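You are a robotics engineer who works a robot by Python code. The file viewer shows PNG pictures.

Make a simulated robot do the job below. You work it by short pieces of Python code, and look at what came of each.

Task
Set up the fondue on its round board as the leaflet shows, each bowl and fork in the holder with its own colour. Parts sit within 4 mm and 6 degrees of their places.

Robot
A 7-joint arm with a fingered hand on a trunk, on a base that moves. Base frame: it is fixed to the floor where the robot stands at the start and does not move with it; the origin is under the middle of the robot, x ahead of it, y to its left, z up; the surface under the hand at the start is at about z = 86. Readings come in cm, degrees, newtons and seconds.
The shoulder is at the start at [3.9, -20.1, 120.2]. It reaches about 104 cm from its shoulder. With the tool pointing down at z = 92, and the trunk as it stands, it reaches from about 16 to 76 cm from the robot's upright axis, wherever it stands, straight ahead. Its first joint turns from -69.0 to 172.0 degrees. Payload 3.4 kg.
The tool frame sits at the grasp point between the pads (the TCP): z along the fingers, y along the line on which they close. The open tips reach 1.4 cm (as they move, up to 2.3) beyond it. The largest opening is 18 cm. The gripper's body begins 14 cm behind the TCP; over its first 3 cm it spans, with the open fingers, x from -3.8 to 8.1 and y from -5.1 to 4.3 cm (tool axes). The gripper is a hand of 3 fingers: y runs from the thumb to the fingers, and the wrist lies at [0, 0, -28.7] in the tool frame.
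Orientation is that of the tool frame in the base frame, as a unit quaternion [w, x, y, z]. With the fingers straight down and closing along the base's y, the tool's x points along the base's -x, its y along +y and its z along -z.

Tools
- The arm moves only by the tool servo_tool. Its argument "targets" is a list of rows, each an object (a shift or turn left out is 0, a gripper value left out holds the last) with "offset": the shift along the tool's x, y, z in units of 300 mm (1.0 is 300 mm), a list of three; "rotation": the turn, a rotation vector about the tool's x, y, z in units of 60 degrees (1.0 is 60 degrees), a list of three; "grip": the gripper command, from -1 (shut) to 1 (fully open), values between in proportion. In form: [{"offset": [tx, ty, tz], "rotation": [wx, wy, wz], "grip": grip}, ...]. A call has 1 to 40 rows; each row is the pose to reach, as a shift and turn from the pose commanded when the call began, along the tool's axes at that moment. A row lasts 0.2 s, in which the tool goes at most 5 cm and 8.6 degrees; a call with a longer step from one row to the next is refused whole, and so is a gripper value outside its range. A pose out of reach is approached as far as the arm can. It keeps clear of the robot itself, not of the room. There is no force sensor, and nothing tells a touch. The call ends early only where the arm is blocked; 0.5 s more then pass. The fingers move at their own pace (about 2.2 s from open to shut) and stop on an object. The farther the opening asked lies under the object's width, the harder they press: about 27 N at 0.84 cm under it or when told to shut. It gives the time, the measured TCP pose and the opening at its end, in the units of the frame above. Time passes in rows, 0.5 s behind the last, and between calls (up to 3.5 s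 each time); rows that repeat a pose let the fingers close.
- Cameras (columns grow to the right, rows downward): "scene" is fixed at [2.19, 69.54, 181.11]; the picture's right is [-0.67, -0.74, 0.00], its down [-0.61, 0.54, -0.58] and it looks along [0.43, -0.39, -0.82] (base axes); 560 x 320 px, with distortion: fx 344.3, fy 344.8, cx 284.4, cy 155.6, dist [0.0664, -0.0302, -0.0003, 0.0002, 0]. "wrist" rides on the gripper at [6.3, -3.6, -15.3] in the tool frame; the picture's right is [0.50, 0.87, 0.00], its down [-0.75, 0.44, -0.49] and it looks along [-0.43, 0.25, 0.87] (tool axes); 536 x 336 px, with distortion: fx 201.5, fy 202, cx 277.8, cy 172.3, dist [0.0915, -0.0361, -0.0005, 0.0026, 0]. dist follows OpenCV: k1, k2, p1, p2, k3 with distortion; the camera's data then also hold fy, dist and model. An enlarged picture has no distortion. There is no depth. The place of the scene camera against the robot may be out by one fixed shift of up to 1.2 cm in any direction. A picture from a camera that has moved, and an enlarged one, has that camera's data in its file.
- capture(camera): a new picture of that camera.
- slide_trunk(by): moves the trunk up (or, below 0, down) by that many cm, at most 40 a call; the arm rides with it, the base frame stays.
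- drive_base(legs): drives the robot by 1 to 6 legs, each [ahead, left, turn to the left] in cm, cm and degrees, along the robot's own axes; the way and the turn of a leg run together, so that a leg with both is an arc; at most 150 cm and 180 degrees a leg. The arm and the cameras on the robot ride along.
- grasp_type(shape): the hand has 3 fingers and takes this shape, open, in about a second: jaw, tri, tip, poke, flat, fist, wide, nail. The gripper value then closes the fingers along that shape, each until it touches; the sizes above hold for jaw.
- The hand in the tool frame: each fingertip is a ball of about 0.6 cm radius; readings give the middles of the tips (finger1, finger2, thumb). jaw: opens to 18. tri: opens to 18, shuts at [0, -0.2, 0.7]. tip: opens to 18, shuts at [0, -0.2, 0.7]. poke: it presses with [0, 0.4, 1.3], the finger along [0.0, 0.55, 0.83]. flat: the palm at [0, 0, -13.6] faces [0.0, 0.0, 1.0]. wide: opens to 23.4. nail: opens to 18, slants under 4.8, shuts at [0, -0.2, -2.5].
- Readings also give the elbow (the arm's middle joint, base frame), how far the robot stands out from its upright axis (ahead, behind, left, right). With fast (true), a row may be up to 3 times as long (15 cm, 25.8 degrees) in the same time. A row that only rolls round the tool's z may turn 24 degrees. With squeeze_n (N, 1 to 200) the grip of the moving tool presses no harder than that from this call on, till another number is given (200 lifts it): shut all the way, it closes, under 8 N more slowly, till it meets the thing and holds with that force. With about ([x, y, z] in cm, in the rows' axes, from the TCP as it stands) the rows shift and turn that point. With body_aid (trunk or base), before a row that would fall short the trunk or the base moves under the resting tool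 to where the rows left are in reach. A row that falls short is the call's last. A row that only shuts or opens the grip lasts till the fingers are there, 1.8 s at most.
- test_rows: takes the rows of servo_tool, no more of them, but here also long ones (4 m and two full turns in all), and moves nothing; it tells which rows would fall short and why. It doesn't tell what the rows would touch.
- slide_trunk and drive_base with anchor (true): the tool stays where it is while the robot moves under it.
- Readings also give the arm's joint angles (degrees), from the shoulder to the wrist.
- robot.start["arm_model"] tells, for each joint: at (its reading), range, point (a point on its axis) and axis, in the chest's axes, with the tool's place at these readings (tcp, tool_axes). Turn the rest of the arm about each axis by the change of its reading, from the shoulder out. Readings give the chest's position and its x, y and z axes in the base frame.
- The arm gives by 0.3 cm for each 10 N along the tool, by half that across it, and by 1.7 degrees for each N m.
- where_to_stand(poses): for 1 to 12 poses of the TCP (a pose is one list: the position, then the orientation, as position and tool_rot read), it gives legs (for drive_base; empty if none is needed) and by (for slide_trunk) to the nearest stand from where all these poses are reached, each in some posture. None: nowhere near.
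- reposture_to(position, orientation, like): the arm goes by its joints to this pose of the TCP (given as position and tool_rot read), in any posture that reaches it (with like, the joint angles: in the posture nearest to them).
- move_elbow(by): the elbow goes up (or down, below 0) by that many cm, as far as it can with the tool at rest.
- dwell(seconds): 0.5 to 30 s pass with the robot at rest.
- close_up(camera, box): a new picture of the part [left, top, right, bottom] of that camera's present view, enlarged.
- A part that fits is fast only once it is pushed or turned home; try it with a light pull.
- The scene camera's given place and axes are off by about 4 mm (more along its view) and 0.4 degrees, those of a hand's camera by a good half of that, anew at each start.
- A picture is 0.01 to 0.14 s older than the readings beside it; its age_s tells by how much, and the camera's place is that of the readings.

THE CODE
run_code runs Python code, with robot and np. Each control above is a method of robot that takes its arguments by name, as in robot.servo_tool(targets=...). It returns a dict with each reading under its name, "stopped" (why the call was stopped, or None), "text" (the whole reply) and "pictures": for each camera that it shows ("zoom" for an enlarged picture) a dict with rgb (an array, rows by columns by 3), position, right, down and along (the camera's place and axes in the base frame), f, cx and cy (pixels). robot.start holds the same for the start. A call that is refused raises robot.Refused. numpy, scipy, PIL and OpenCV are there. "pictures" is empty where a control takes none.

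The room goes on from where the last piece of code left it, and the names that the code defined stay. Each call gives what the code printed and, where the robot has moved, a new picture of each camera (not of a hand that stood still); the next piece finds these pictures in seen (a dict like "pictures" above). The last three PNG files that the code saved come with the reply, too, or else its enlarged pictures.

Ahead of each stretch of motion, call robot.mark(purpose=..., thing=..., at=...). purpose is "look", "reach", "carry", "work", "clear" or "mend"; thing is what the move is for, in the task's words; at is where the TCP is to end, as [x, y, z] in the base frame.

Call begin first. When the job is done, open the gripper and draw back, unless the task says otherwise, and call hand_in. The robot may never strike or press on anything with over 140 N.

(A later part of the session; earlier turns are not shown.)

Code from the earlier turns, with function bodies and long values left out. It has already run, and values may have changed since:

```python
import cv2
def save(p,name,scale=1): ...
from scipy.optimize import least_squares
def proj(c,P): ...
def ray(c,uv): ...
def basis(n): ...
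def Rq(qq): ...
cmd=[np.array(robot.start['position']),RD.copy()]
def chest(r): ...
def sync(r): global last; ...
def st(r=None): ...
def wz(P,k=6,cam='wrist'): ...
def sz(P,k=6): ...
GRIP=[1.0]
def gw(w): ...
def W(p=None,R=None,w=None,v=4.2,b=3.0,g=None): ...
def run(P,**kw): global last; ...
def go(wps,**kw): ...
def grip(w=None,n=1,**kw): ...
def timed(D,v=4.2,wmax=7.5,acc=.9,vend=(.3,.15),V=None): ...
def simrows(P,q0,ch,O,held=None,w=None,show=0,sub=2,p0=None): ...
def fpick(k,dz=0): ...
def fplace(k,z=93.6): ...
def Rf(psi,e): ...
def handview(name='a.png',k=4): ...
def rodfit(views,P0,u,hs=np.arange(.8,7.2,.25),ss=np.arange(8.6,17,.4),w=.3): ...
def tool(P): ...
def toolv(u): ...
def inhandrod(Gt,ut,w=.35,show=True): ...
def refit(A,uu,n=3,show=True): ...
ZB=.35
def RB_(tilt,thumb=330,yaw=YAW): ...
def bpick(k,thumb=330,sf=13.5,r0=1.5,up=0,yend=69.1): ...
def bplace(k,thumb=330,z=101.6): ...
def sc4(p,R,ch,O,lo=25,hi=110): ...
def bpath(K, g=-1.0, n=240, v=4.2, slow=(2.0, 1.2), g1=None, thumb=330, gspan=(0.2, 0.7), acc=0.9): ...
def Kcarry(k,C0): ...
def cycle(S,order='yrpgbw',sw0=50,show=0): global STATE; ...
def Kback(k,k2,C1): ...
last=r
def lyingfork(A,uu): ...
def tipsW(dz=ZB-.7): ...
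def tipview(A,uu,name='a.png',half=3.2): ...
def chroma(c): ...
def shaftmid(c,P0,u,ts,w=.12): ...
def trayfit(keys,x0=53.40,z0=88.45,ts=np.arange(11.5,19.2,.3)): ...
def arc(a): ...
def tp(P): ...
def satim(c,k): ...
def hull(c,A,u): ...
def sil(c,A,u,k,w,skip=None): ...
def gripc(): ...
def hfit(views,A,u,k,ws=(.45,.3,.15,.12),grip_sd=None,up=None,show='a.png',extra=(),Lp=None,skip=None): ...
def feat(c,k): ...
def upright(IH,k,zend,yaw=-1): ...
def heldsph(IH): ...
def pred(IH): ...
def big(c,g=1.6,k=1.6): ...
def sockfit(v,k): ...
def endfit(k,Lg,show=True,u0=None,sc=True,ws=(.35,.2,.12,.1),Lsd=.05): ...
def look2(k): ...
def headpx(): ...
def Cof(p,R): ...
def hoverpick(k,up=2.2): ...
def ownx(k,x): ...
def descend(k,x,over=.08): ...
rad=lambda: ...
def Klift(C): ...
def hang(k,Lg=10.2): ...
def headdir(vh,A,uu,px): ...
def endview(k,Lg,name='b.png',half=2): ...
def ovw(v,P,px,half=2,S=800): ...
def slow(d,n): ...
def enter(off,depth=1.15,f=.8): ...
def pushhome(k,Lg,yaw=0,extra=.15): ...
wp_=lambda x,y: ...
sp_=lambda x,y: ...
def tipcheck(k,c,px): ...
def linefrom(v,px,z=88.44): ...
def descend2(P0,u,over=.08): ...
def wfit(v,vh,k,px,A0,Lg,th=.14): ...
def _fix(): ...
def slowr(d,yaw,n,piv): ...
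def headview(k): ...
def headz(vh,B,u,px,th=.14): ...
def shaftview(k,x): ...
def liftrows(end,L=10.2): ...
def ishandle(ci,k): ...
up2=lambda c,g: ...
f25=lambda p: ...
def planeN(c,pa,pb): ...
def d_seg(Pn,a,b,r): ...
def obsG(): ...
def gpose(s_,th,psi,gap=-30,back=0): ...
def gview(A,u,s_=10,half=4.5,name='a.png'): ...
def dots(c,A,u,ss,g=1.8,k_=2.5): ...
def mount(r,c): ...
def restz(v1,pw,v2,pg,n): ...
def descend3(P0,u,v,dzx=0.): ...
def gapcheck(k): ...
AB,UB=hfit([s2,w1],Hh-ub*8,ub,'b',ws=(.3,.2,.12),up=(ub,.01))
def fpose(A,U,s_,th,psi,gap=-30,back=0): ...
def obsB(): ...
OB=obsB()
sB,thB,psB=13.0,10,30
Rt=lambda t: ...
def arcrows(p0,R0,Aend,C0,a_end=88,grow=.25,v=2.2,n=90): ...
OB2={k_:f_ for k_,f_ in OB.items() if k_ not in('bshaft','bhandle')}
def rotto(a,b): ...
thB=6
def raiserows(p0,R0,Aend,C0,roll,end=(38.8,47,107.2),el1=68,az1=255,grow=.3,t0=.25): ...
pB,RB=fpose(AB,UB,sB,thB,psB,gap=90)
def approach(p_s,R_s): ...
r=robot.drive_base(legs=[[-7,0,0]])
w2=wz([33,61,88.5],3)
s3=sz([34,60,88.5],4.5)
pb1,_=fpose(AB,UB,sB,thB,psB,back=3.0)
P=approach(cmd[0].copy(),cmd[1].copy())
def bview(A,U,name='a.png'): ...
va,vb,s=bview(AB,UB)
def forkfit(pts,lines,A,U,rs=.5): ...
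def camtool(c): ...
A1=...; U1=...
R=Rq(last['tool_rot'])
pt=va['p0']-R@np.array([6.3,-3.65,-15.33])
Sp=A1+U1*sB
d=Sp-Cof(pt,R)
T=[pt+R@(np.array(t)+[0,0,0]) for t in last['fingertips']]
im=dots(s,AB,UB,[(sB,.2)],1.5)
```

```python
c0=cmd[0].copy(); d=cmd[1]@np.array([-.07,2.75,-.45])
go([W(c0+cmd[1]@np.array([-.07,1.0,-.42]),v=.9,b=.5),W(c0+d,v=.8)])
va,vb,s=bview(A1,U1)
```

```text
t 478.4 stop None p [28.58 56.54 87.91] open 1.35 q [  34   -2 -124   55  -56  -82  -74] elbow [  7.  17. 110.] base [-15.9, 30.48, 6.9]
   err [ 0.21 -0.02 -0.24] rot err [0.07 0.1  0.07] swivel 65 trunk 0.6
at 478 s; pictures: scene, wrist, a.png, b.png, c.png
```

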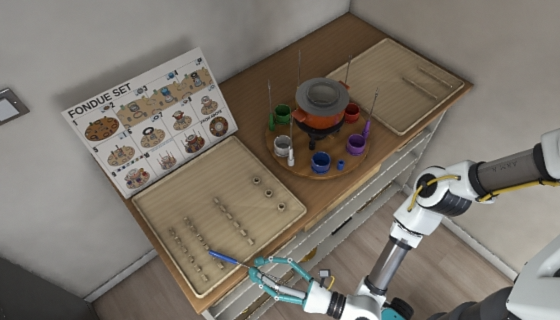

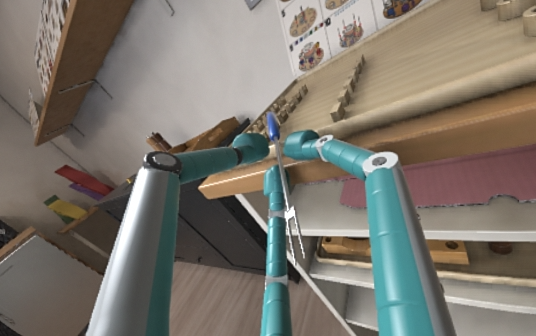

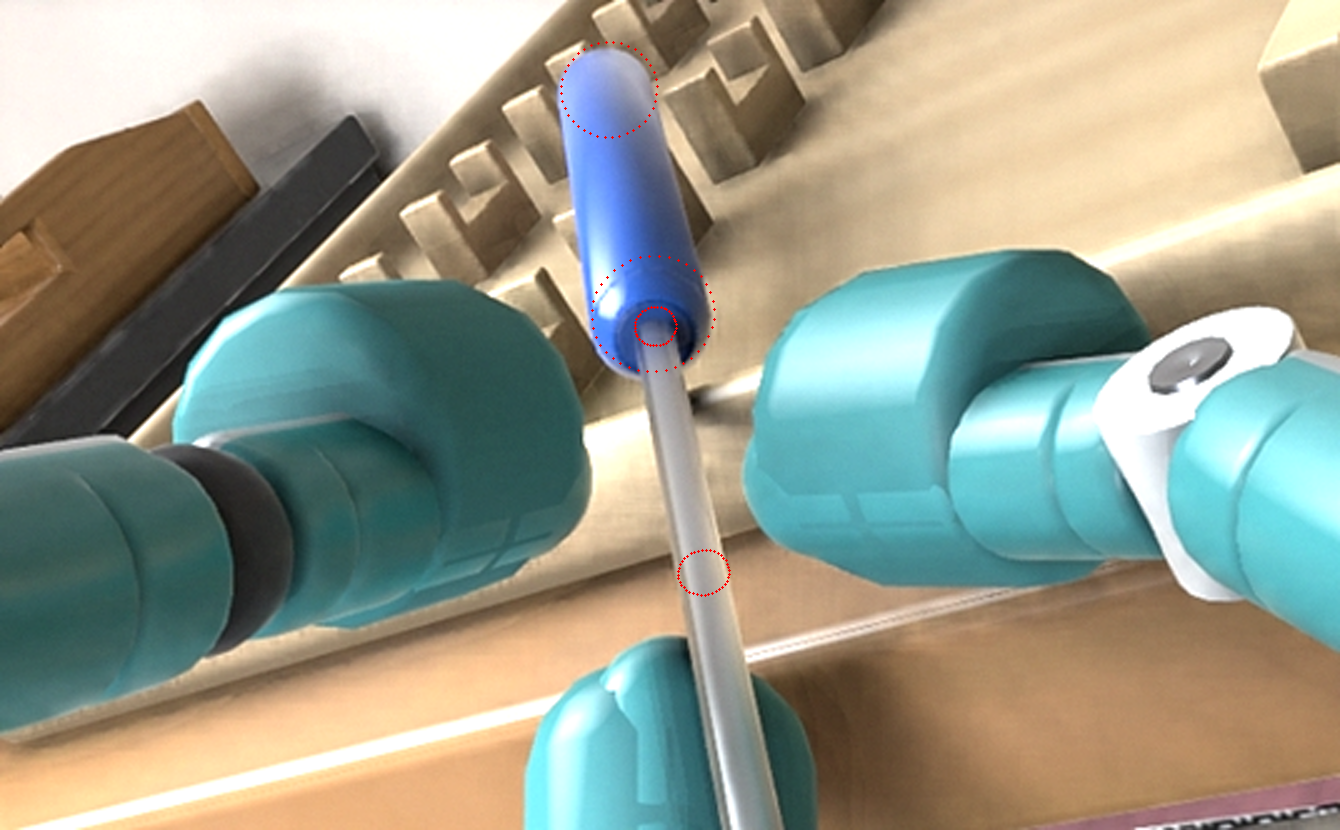

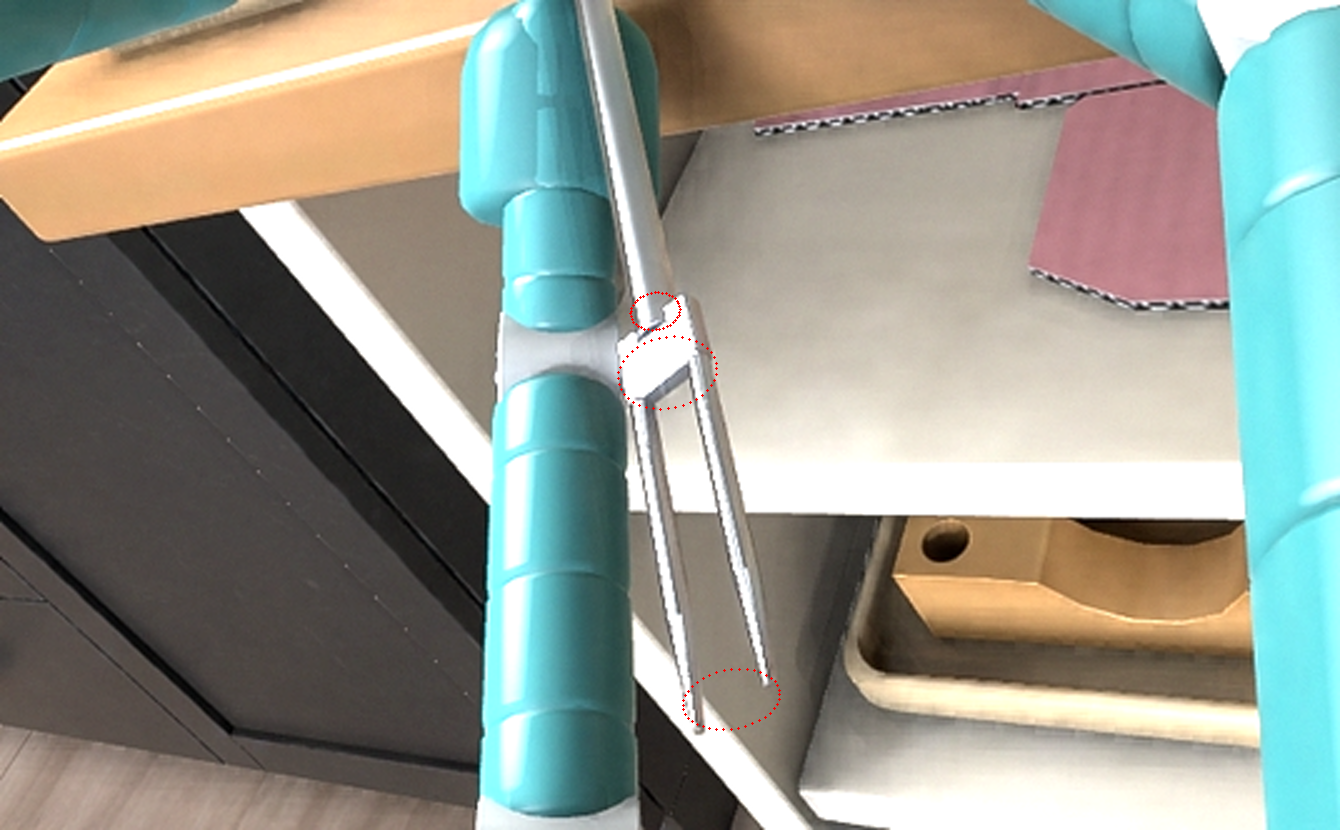

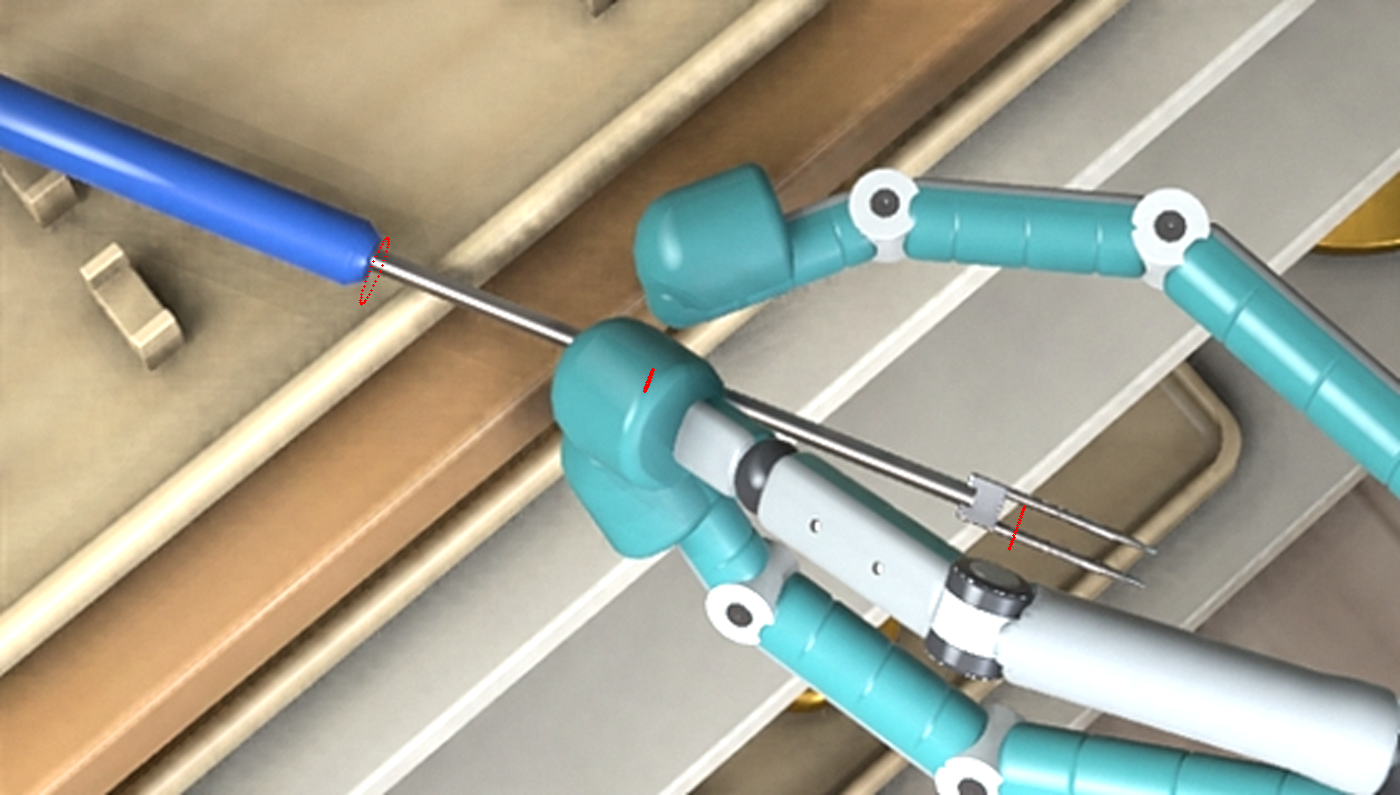

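```python
A2,U2=forkfit([(va,[606,95],.3),(va,[655,333],8.0),(vb,[732,710],22.8)],[(va,[668,400]),(va,[751,825]),(vb,[595,5]),(vb,[652,285])],A1,U1)
def offs(A,U,c):
    R=Rq(last['tool_rot']); pt=c['p0']-R@np.array([6.3,-3.65,-15.33]); a=R.T@(A-pt); u=R.T@U; s_=(ZB-a[2])/u[2]; q=a+u*s_; print('station %.2f offset in tool'%s_,q[:2],'axis',u)
    qq=(proj(c,Cof(pt,R))+.5)*2.5-.5; print('centre px',qq); return q[:2],s_
o,s_=offs(A2,U2,va)
```

```text
shift [-0.03  0.02 -0.05] turn [ 0.12 -0.07] max res 0.7
station 13.15 offset in tool [-0.18  0.39] axis [ 0.   0.1 -1. ]
centre px [673.17 549.71]
at 478 s; pictures: none, as the robot has not moved
```

```python
c0=cmd[0].copy(); d=cmd[1]@np.array([-.13,.45,-.05]); run([(c0+d*a,cmd[1].copy(),GRIP[0]) for a in (.3,.75,1)])
va,vb,s=bview(A2,U2)
```

```text
t 479.4 stop None p [28.59 56.56 87.56] open 1.35 q [  33   -2 -124   54  -57  -82  -73] elbow [  8.  17. 110.] base [-15.9, 30.48, 6.9]
   err [ 0.21  0.12 -0.13] rot err [0.07 0.1  0.07] swivel 65 trunk 0.6
at 479 s; pictures: scene, wrist, a.png, b.png, c.png
```

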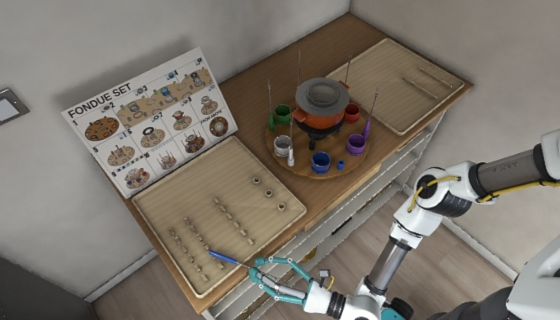

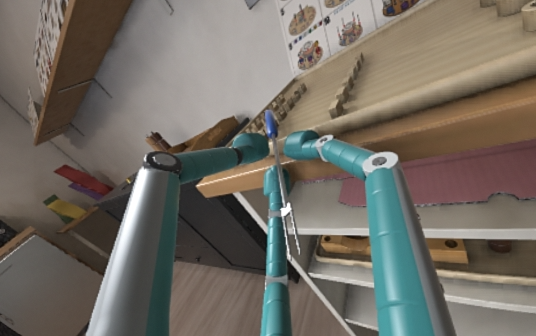

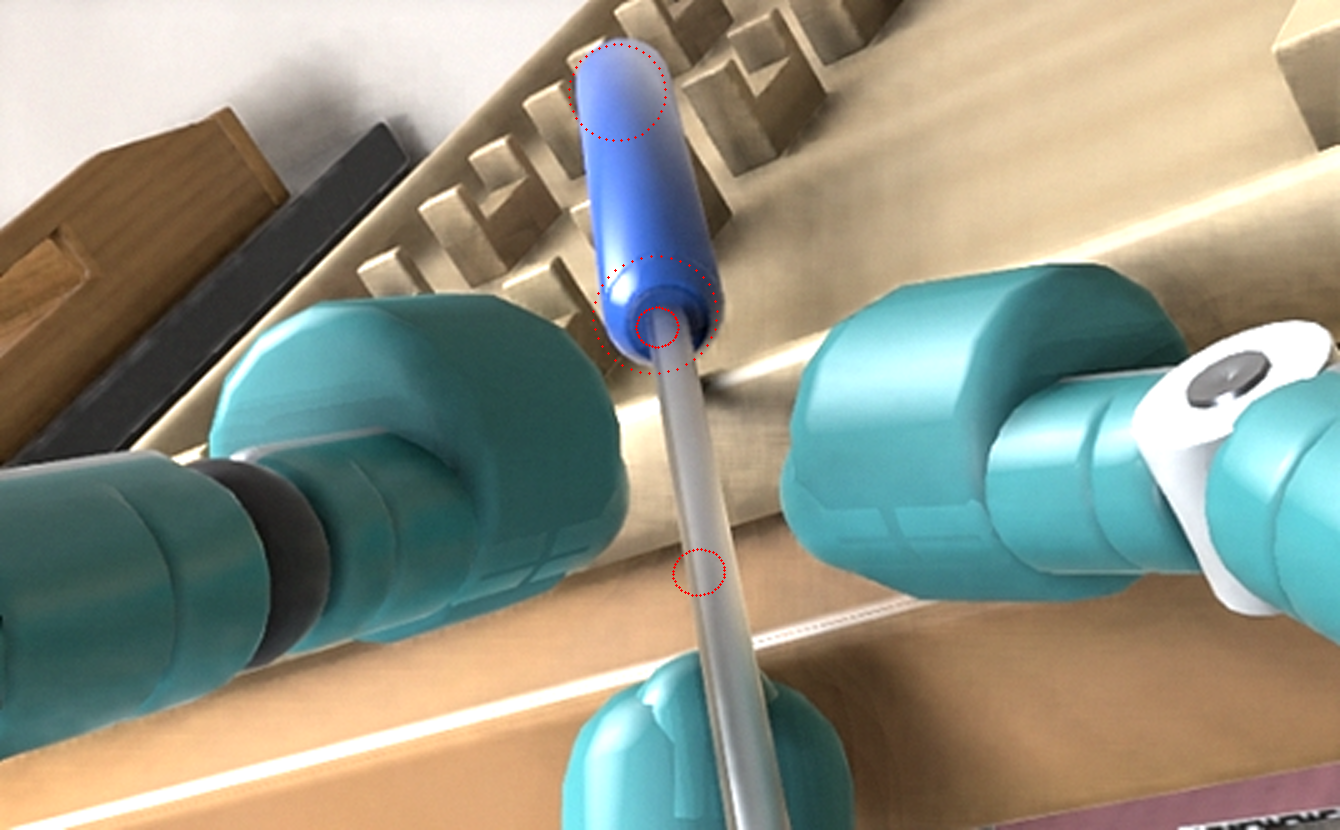

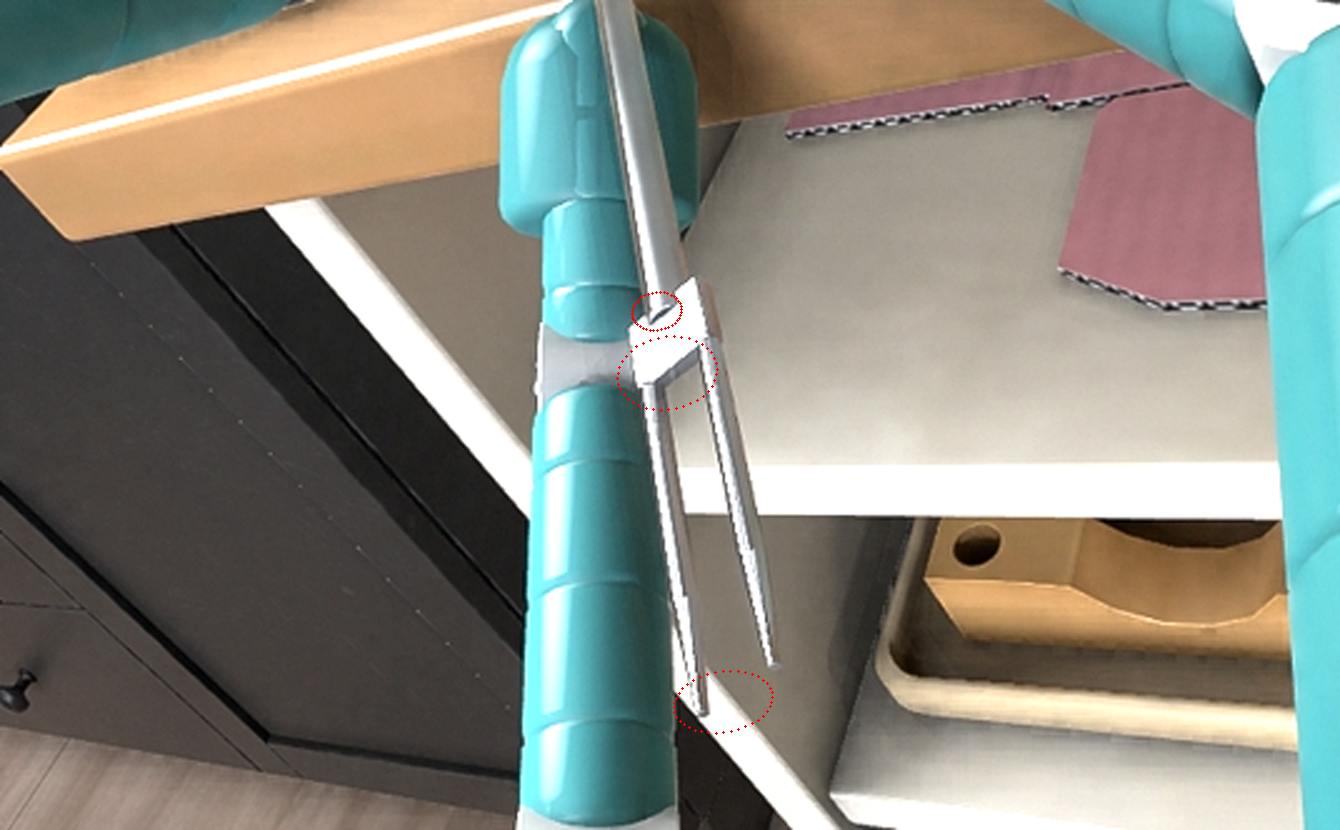

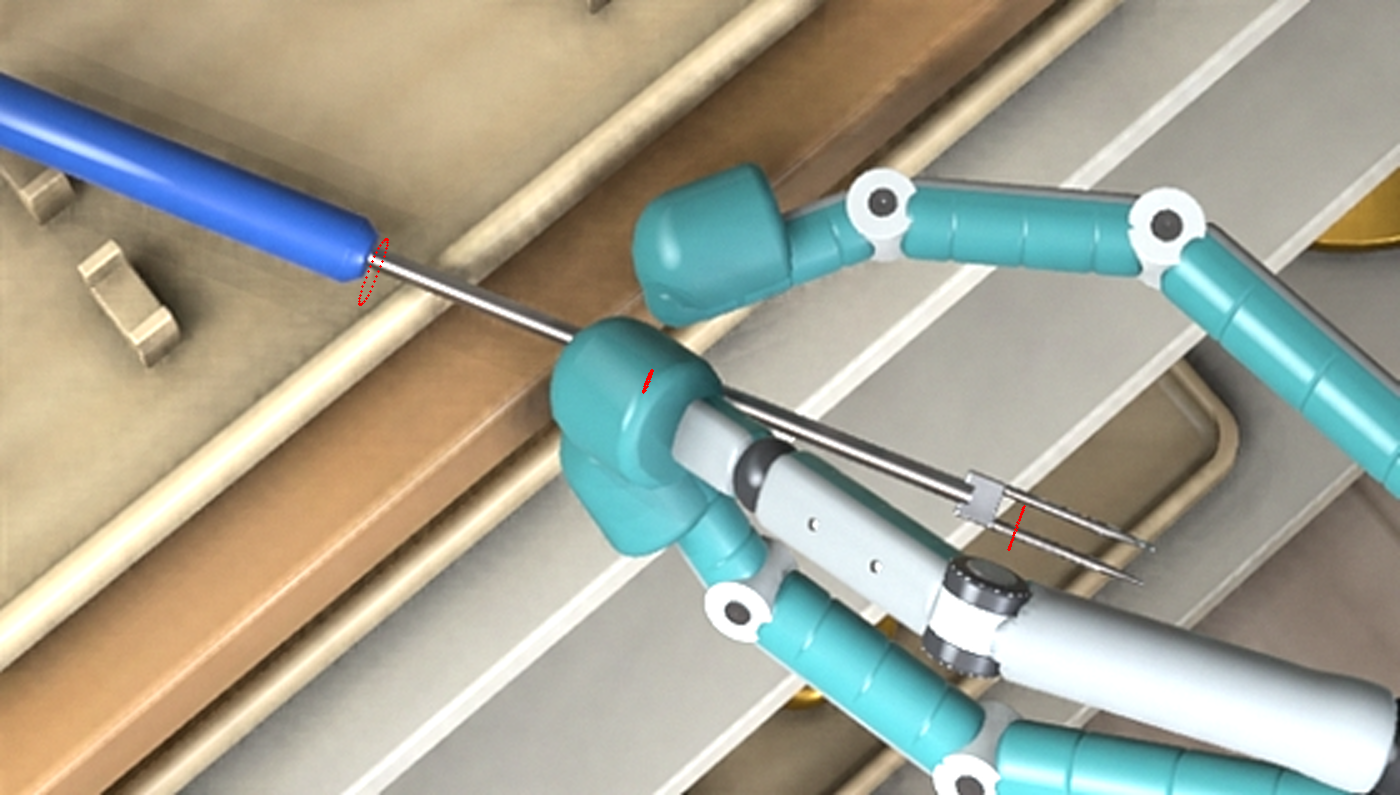

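```python
A3,U3=forkfit([(va,[623,86],.3),(va,[668,319],8.0),(vb,[738,691],22.8)],[(va,[683,400]),(va,[761,825]),(vb,[614,5]),(vb,[662,275])],A2,U2)
o,s_=offs(A3,U3,va)
```

```text
shift [ 0.08 -0.09  0.01] turn [-0.01 -0.06] max res 0.8
station 13.14 offset in tool [-0.02  0.02] axis [ 0.   0.1 -1. ]
centre px [711.24 567.59]
at 479 s; pictures: none, as the robot has not moved
```

```python
r=grip(squeeze_n=3); print(rad()); va,vb,s=bview(A3,U3)
```

```text
t 480.6 stop None p [28.58 56.56 87.55] open 0.2 q [  33   -2 -124   54  -57  -82  -73] elbow [  8.  17. 110.] base [-15.9, 30.48, 6.9]
   err [ 0.2   0.12 -0.14] rot err [0.07 0.1  0.07] swivel 65 trunk 0.6
   tips [[0.6, 0.29, 0.67], [-0.6, 0.34, 0.72], [0.01, -0.49, 0.69]]
[0.67, 0.69, 0.49]
at 481 s; pictures: scene, wrist, a.png, b.png, c.png
```

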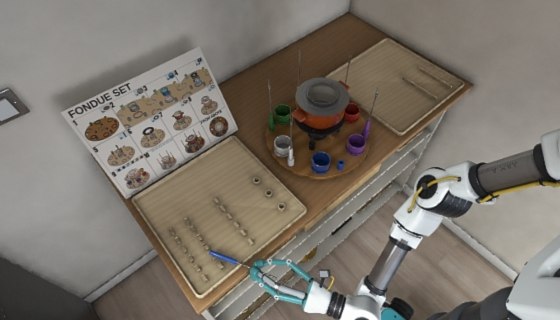

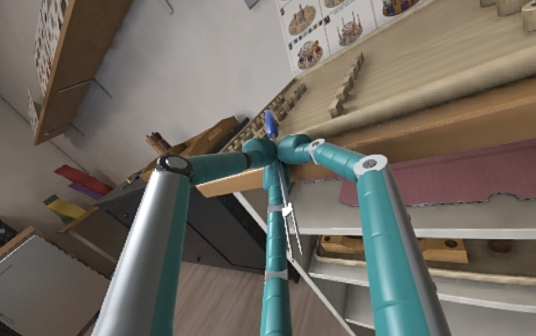

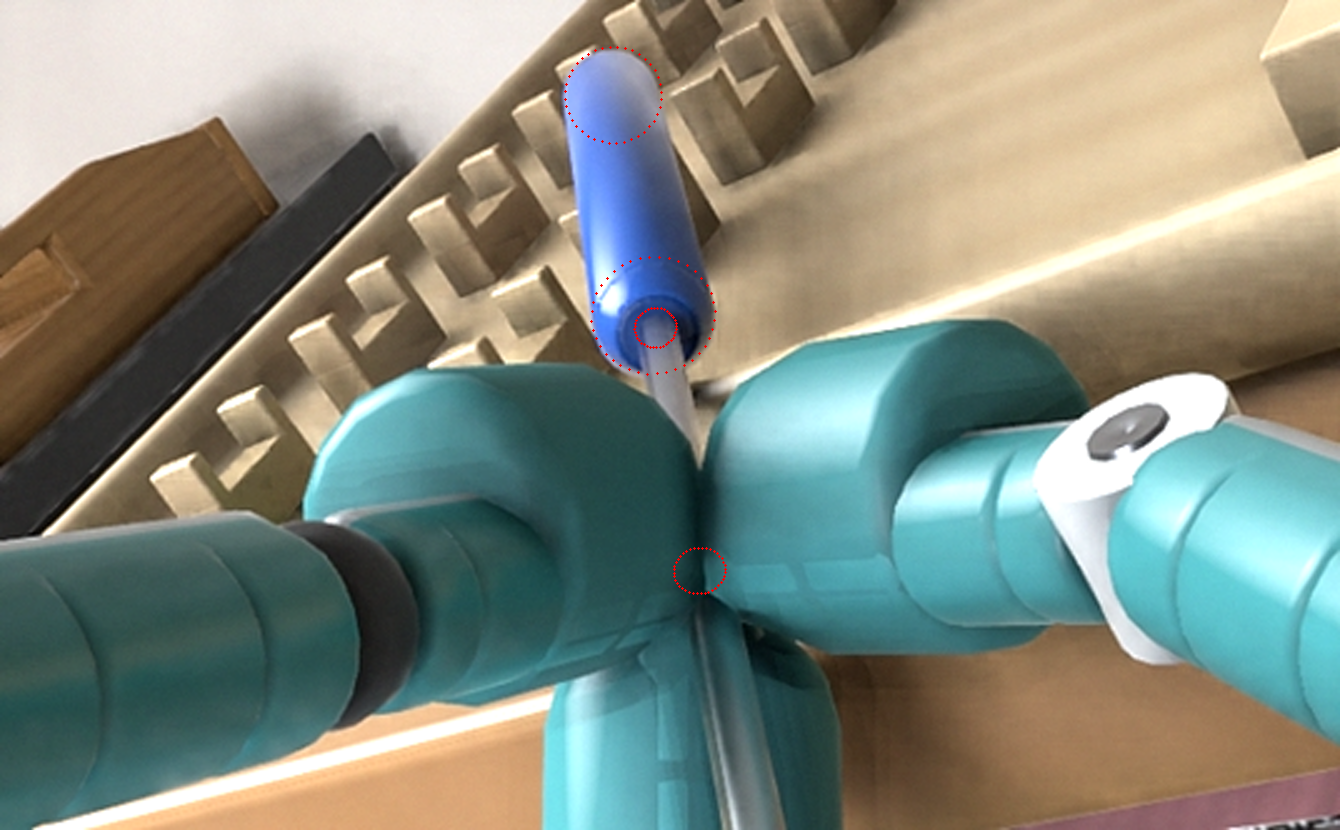

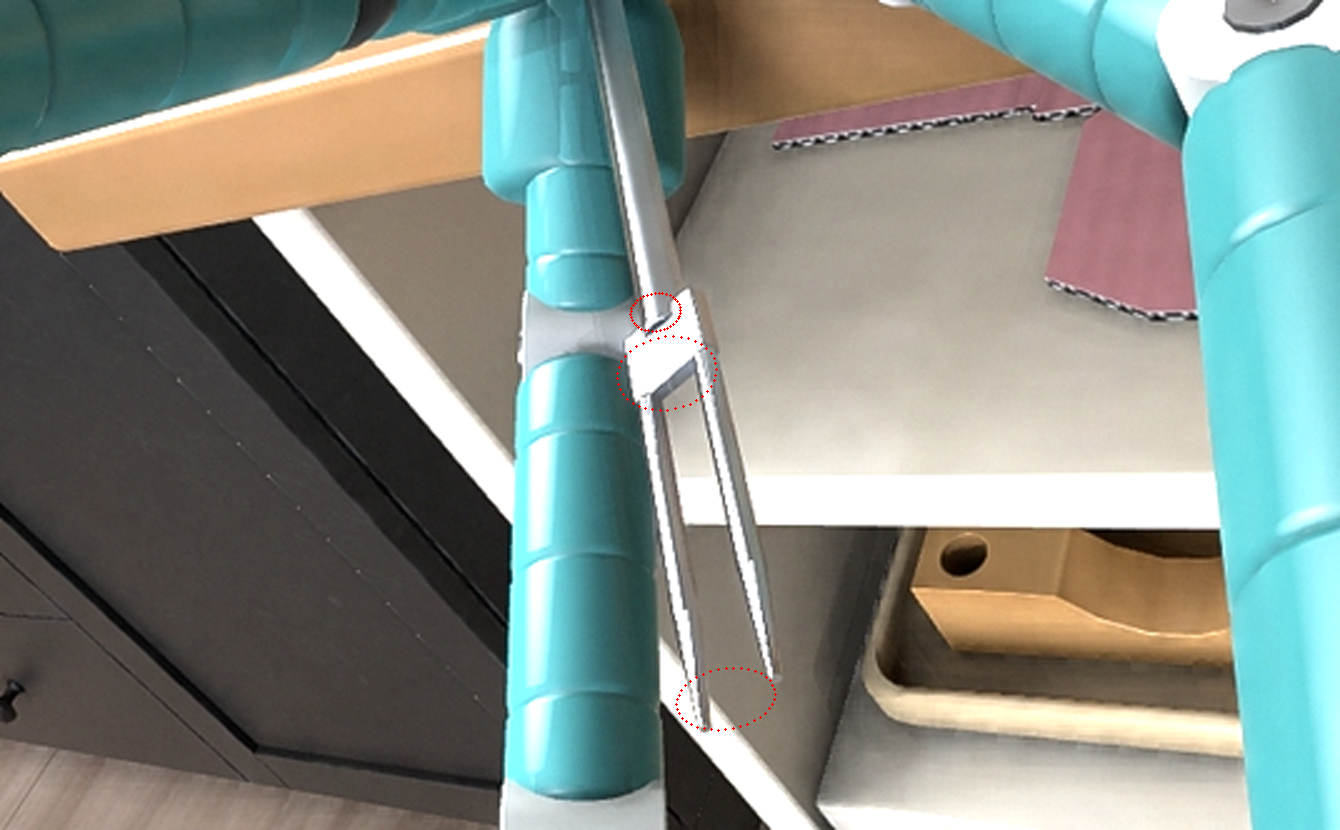

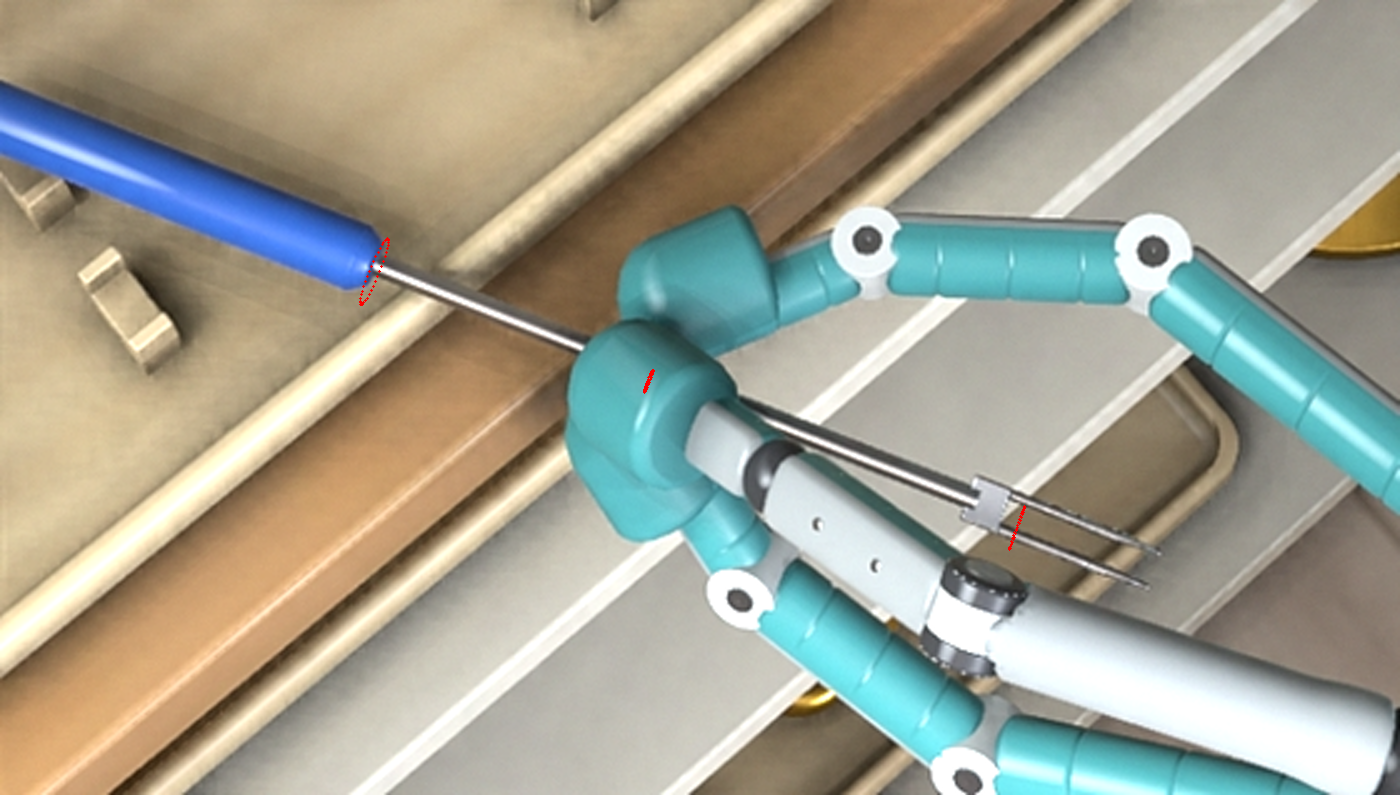

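```python
p0,R0=cmd[0].copy(),cmd[1].copy(); C0=Cof(p0,R0); Ub=R0@(Rq(last['tool_rot']).T@U3); Lg=13.14
Dall=raiserows(p0,R0,C0-Ub*Lg,C0,-110,grow=.25); n1=42
P1=timed(Dall[:n1+1],1.6,4.5,.3); P2=timed(Dall[n1:],2.4,6.0,.3); print(len(P1),len(P2),P1[-1][0])
qd,res,inf=simrows(P1+P2,last['joint angles'],chest(last),OB2,None,.3,show=5); print(tp(P1+P2))
```

```text
26 47 [30.84 55.28 95.67]
    0 [28. 56. 88.] z [ 0.9  0.4 -0. ] x [ 0.4 -0.8  0.5] [  34   -1 -124   56  -56  -81  -74] sw 65 E [  8.  17. 110.] table/pad 0.4, rim/pad 1.5 
    5 [28. 56. 89.] z [ 0.9  0.4 -0.1] x [ 0.4 -0.8  0.5] [  37    3 -121   68  -51  -79  -83] sw 64 E [ 10.  14. 111.] table/pad 1.3, rim/pad 1.8 
    10 [29. 56. 91.] z [ 0.9  0.4 -0.3] x [ 0.5 -0.7  0.5] [  40    7 -118   82  -43  -77  -92] sw 64 E [ 12.  12. 113.] table/pad 2.6, rim/pad 2.6 
    15 [29. 56. 93.] z [ 0.8  0.5 -0.4] x [ 0.6 -0.7  0.5] [  44   11 -116   93  -34  -74 -101] sw 65 E [ 15.   9. 115.] rim/pad 3.7, table/pad 4.2 
    20 [30. 55. 95.] z [ 0.7  0.5 -0.5] x [ 0.7 -0.6  0.4] [  49   14 -113  101  -22  -70 -108] sw 68 E [ 17.   8. 117.] rim/pad 4.7, table/pad 5.7 
    25 [31. 55. 96.] z [ 0.7  0.5 -0.6] x [ 0.7 -0.6  0.4] [  52   16 -112  104  -15  -68 -112] sw 71 E [ 18.   7. 119.] rim/pad 5.3, table/pad 6.6 
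    30 [32. 55. 97.] z [ 0.6  0.5 -0.7] x [ 0.8 -0.5  0.3] [  57   18 -110  108   -2  -64 -116] sw 74 E [ 20.   6. 122.] rim/pad 6.4, trayL/pad 7.6 
    35 [34. 55. 99.] z [ 0.4  0.5 -0.8] x [ 0.8 -0.5  0.1] [  65   19 -104  109   26  -58 -122] sw 79 E [ 23.   6. 127.] rim/pad 8.7, trayL/pad 9.7 
    40 [ 37.  56. 101.] z [ 0.2  0.4 -0.9] x [ 0.8 -0.6 -0.1] [  71   16  -98  101   53  -58 -127] sw 82 E [ 25.   8. 131.] rim/pad 10.8, trayL/pad 11.3 
    45 [ 38.  57. 102.] z [ 0.1  0.3 -0.9] x [ 0.6 -0.8 -0.2] [  75    9  -93   88   73  -64 -129] sw 82 E [ 25.  13. 133.] trayL/pad 12.5, rim/pad 12.6 
    50 [ 39.  58. 103.] z [-0.   0.3 -1. ] x [ 0.4 -0.9 -0.2] [  76    3  -91   78   80  -72 -120] sw 82 E [ 25.  17. 134.] trayL/pad 13.7, rim/pad 13.8 
    55 [ 39.  57. 104.] z [-0.   0.2 -1. ] x [ 0.1 -1.  -0.2] [  78   -1  -89   73   83  -77 -106] sw 82 E [ 25.  19. 135.] rim/pad 15.0, trayL/pad 15.0 
    60 [ 39.  56. 105.] z [-0.1  0.1 -1. ] x [-0.2 -1.  -0.1] [ 79  -2 -89  71  85 -82 -91] sw 82 E [ 25.  20. 136.] rim/pad 16.2, trayL/pad 16.4 
    65 [ 39.  53. 107.] z [-0.1  0.1 -1. ] x [-0.5 -0.9 -0. ] [ 81   1 -88  75  86 -85 -73] sw 83 E [ 26.  18. 137.] rim/pad 17.6, trayL/pad 17.8 
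    70 [ 39.  48. 108.] z [-0.1  0.1 -1. ] x [-0.6 -0.8 -0. ] [ 81   9 -88  84  86 -87 -62] sw 84 E [ 26.  12. 137.] wfork/prox 16.9, rim/pad 18.3 
    72 [ 39.  47. 108.] z [-0.1  0.1 -1. ] x [-0.6 -0.8  0. ] [ 81  11 -88  86  86 -87 -62] sw 84 E [ 27.  11. 137.] wfork/prox 16.1, rim/pad 18.3 
73 rows; table/pad@0 0.4, rim/pad@0 1.5, trayL/pad@0 2.6, pfork/elbow@31 15.4, wfork/prox@72 16.1, pot/fore@33 21.6 | fails 0 margin 21 body 7 maxstep 6 q [ 81  11 -88  86  86 -87 -62] sw 84
every row is in reach
at 481 s; pictures: scene, wrist
```

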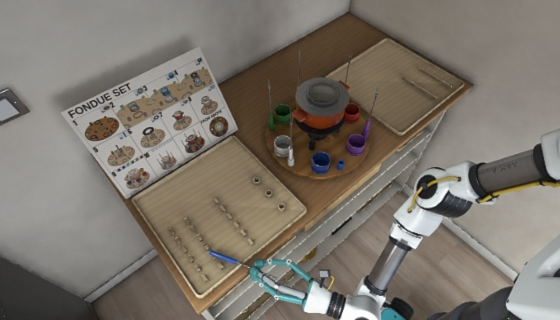

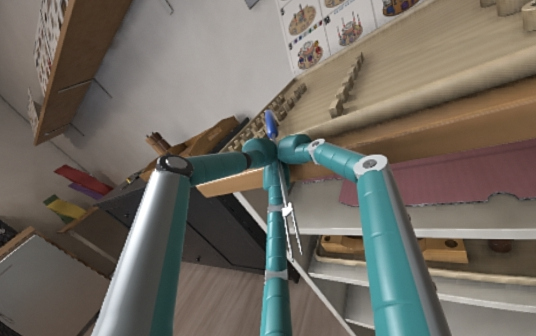

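```python
P1=timed(Dall[:n1+1],2.4,7.5,.35); P2=timed(Dall[n1:],2.8,7.5,.35); print(len(P1),len(P2))
robot.mark(purpose='mend',thing='blue fork',at=[38.8,47,107.5])
run(P1); print(rad())
def heldview(Lg):
    R=Rq(last['tool_rot']); Cc=Cof(np.array(last['position']),R); u=-R[:,2]
    v=wz(Cc-u*1,2.2); s=sz(Cc-u*3,4.5); save(np.hstack([big(v,1.7),big(s,1.5)]),'a.png')
heldview(Lg)
```

```text
15 35
t 484.2 stop None p [30.9  55.34 95.53] open 0.18 q [  51   15 -111  104  -15  -69 -114] elbow [ 18.   7. 118.] base [-15.9, 30.48, 6.9]
   err [ 0.06  0.06 -0.14] rot err [-0.16  0.13 -0.01] swivel 68 trunk 0.6
[0.67, 0.71, 0.49]
at 484 s; pictures: scene, wrist, a.png
```

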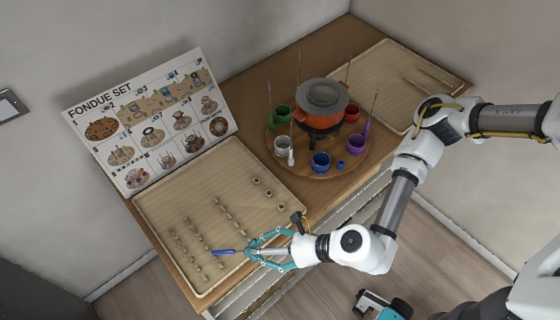

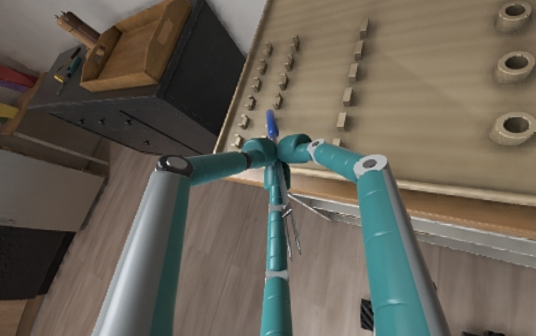

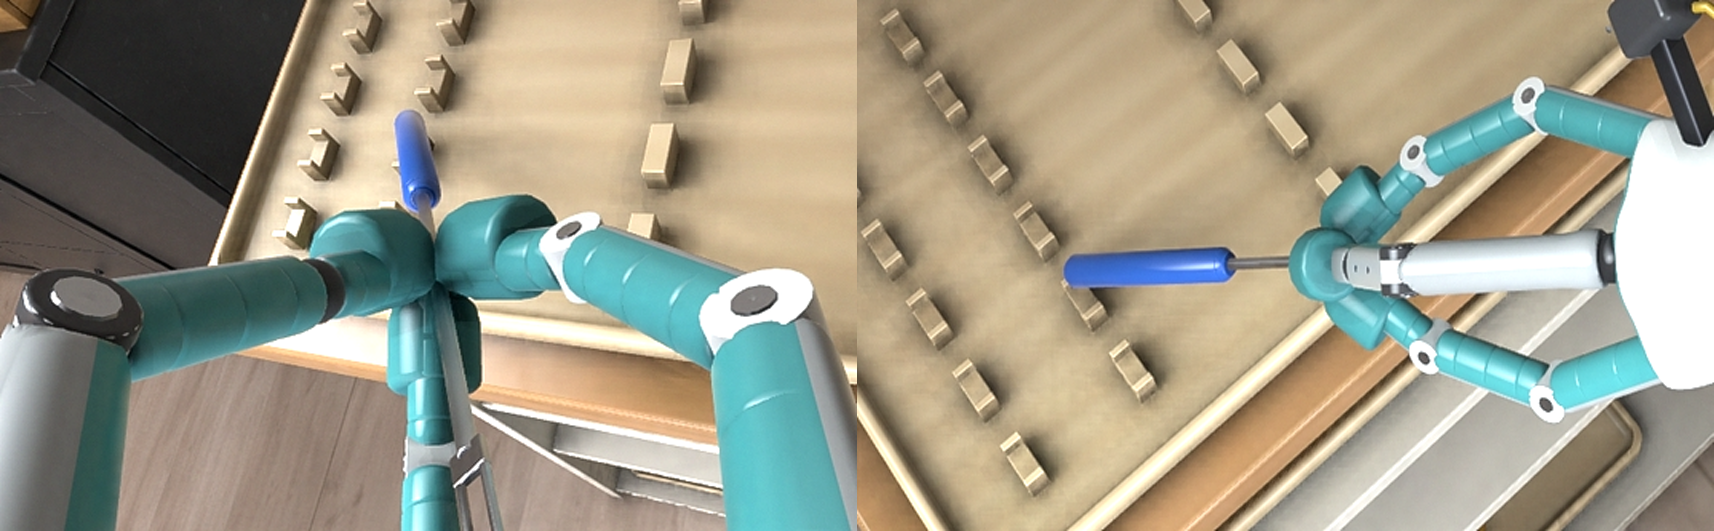

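```python
run(P2); print(rad()); heldview(Lg)
```

```text
t 491.6 stop None p [ 39.05  47.11 107.35] open 0.19 q [ 80  10 -86  86  84 -89 -62] elbow [ 27.  12. 136.] base [-15.9, 30.48, 6.9]
   err [ 0.22  0.13 -0.2 ] rot err [-0.07  0.01 -0.03] swivel 81 trunk 0.6
[0.69, 0.61, 0.49]
at 492 s; pictures: scene, wrist, a.png
```

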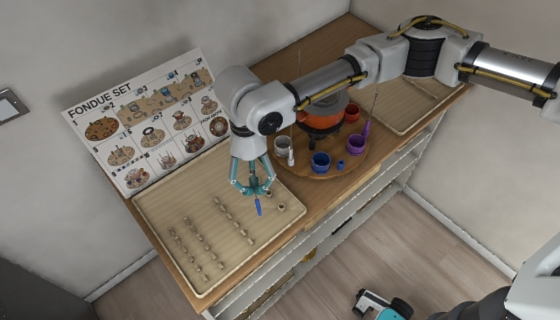

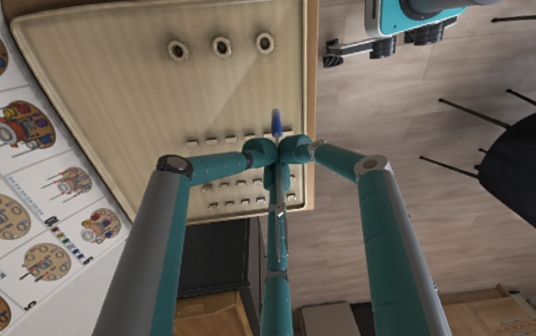

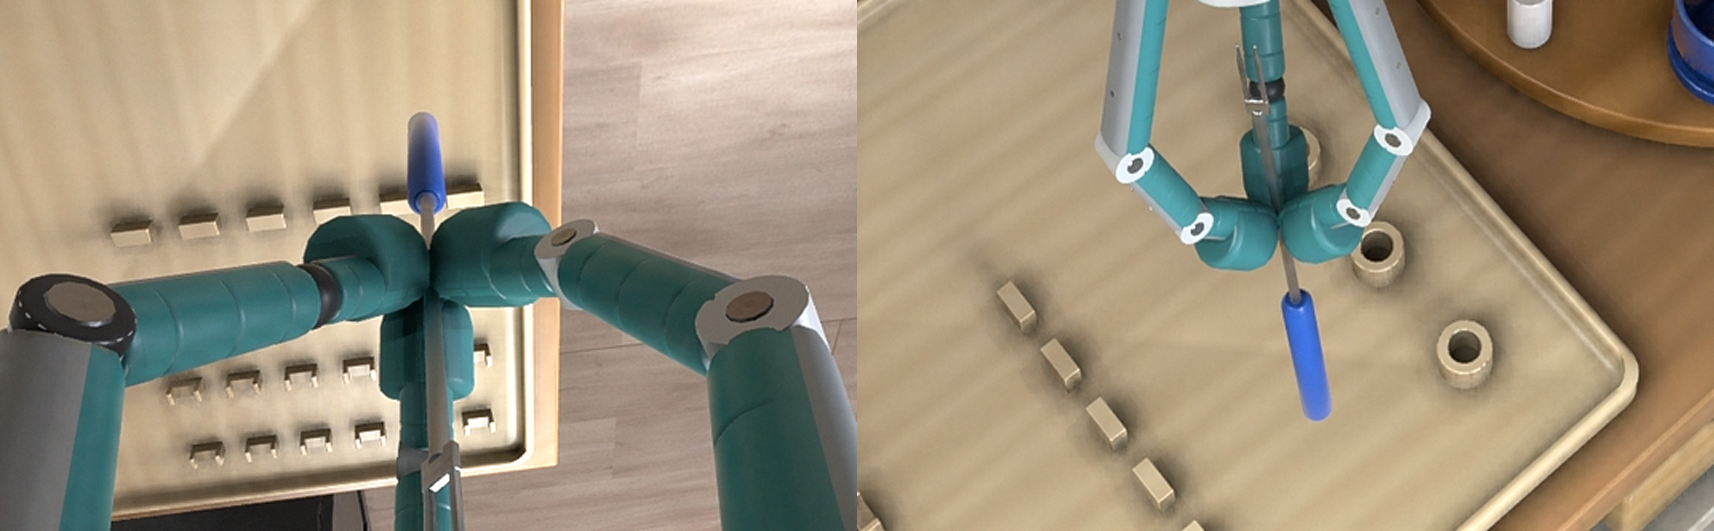

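```python
Gc=gripc(); u0=-Rq(last['tool_rot'])[:,2]; Ai0=Gc-u0*Lg
v=wz(Ai0+u0*4,6); s=sz(Ai0+u0*5,6)
A,uu=hfit([v],Ai0+(Rq(last['tool_rot'])@[.4,-.6,0]),u0,'b',ws=(.7,.45,.3,.15,.12),grip_sd=.06,Lp=(Lg,.05))
vh=wz(A+uu*21,3.5); save(dots(vh,A,uu,[(19.3,.2),(20,.38),(22.8,.3)],1.8),'b.png'); print(tool(A),toolv(uu))
```

```text
end [38.2  47.19 93.89] tilt deg [ 3.46 -0.03] pts [66] med 0.007 grip at 13.14 off [-0.08 -0.01  0.  ]
[ 0.42 -0.6  13.46] [-0.03  0.05 -1.  ]
at 492 s; pictures: a.png, b.png
```

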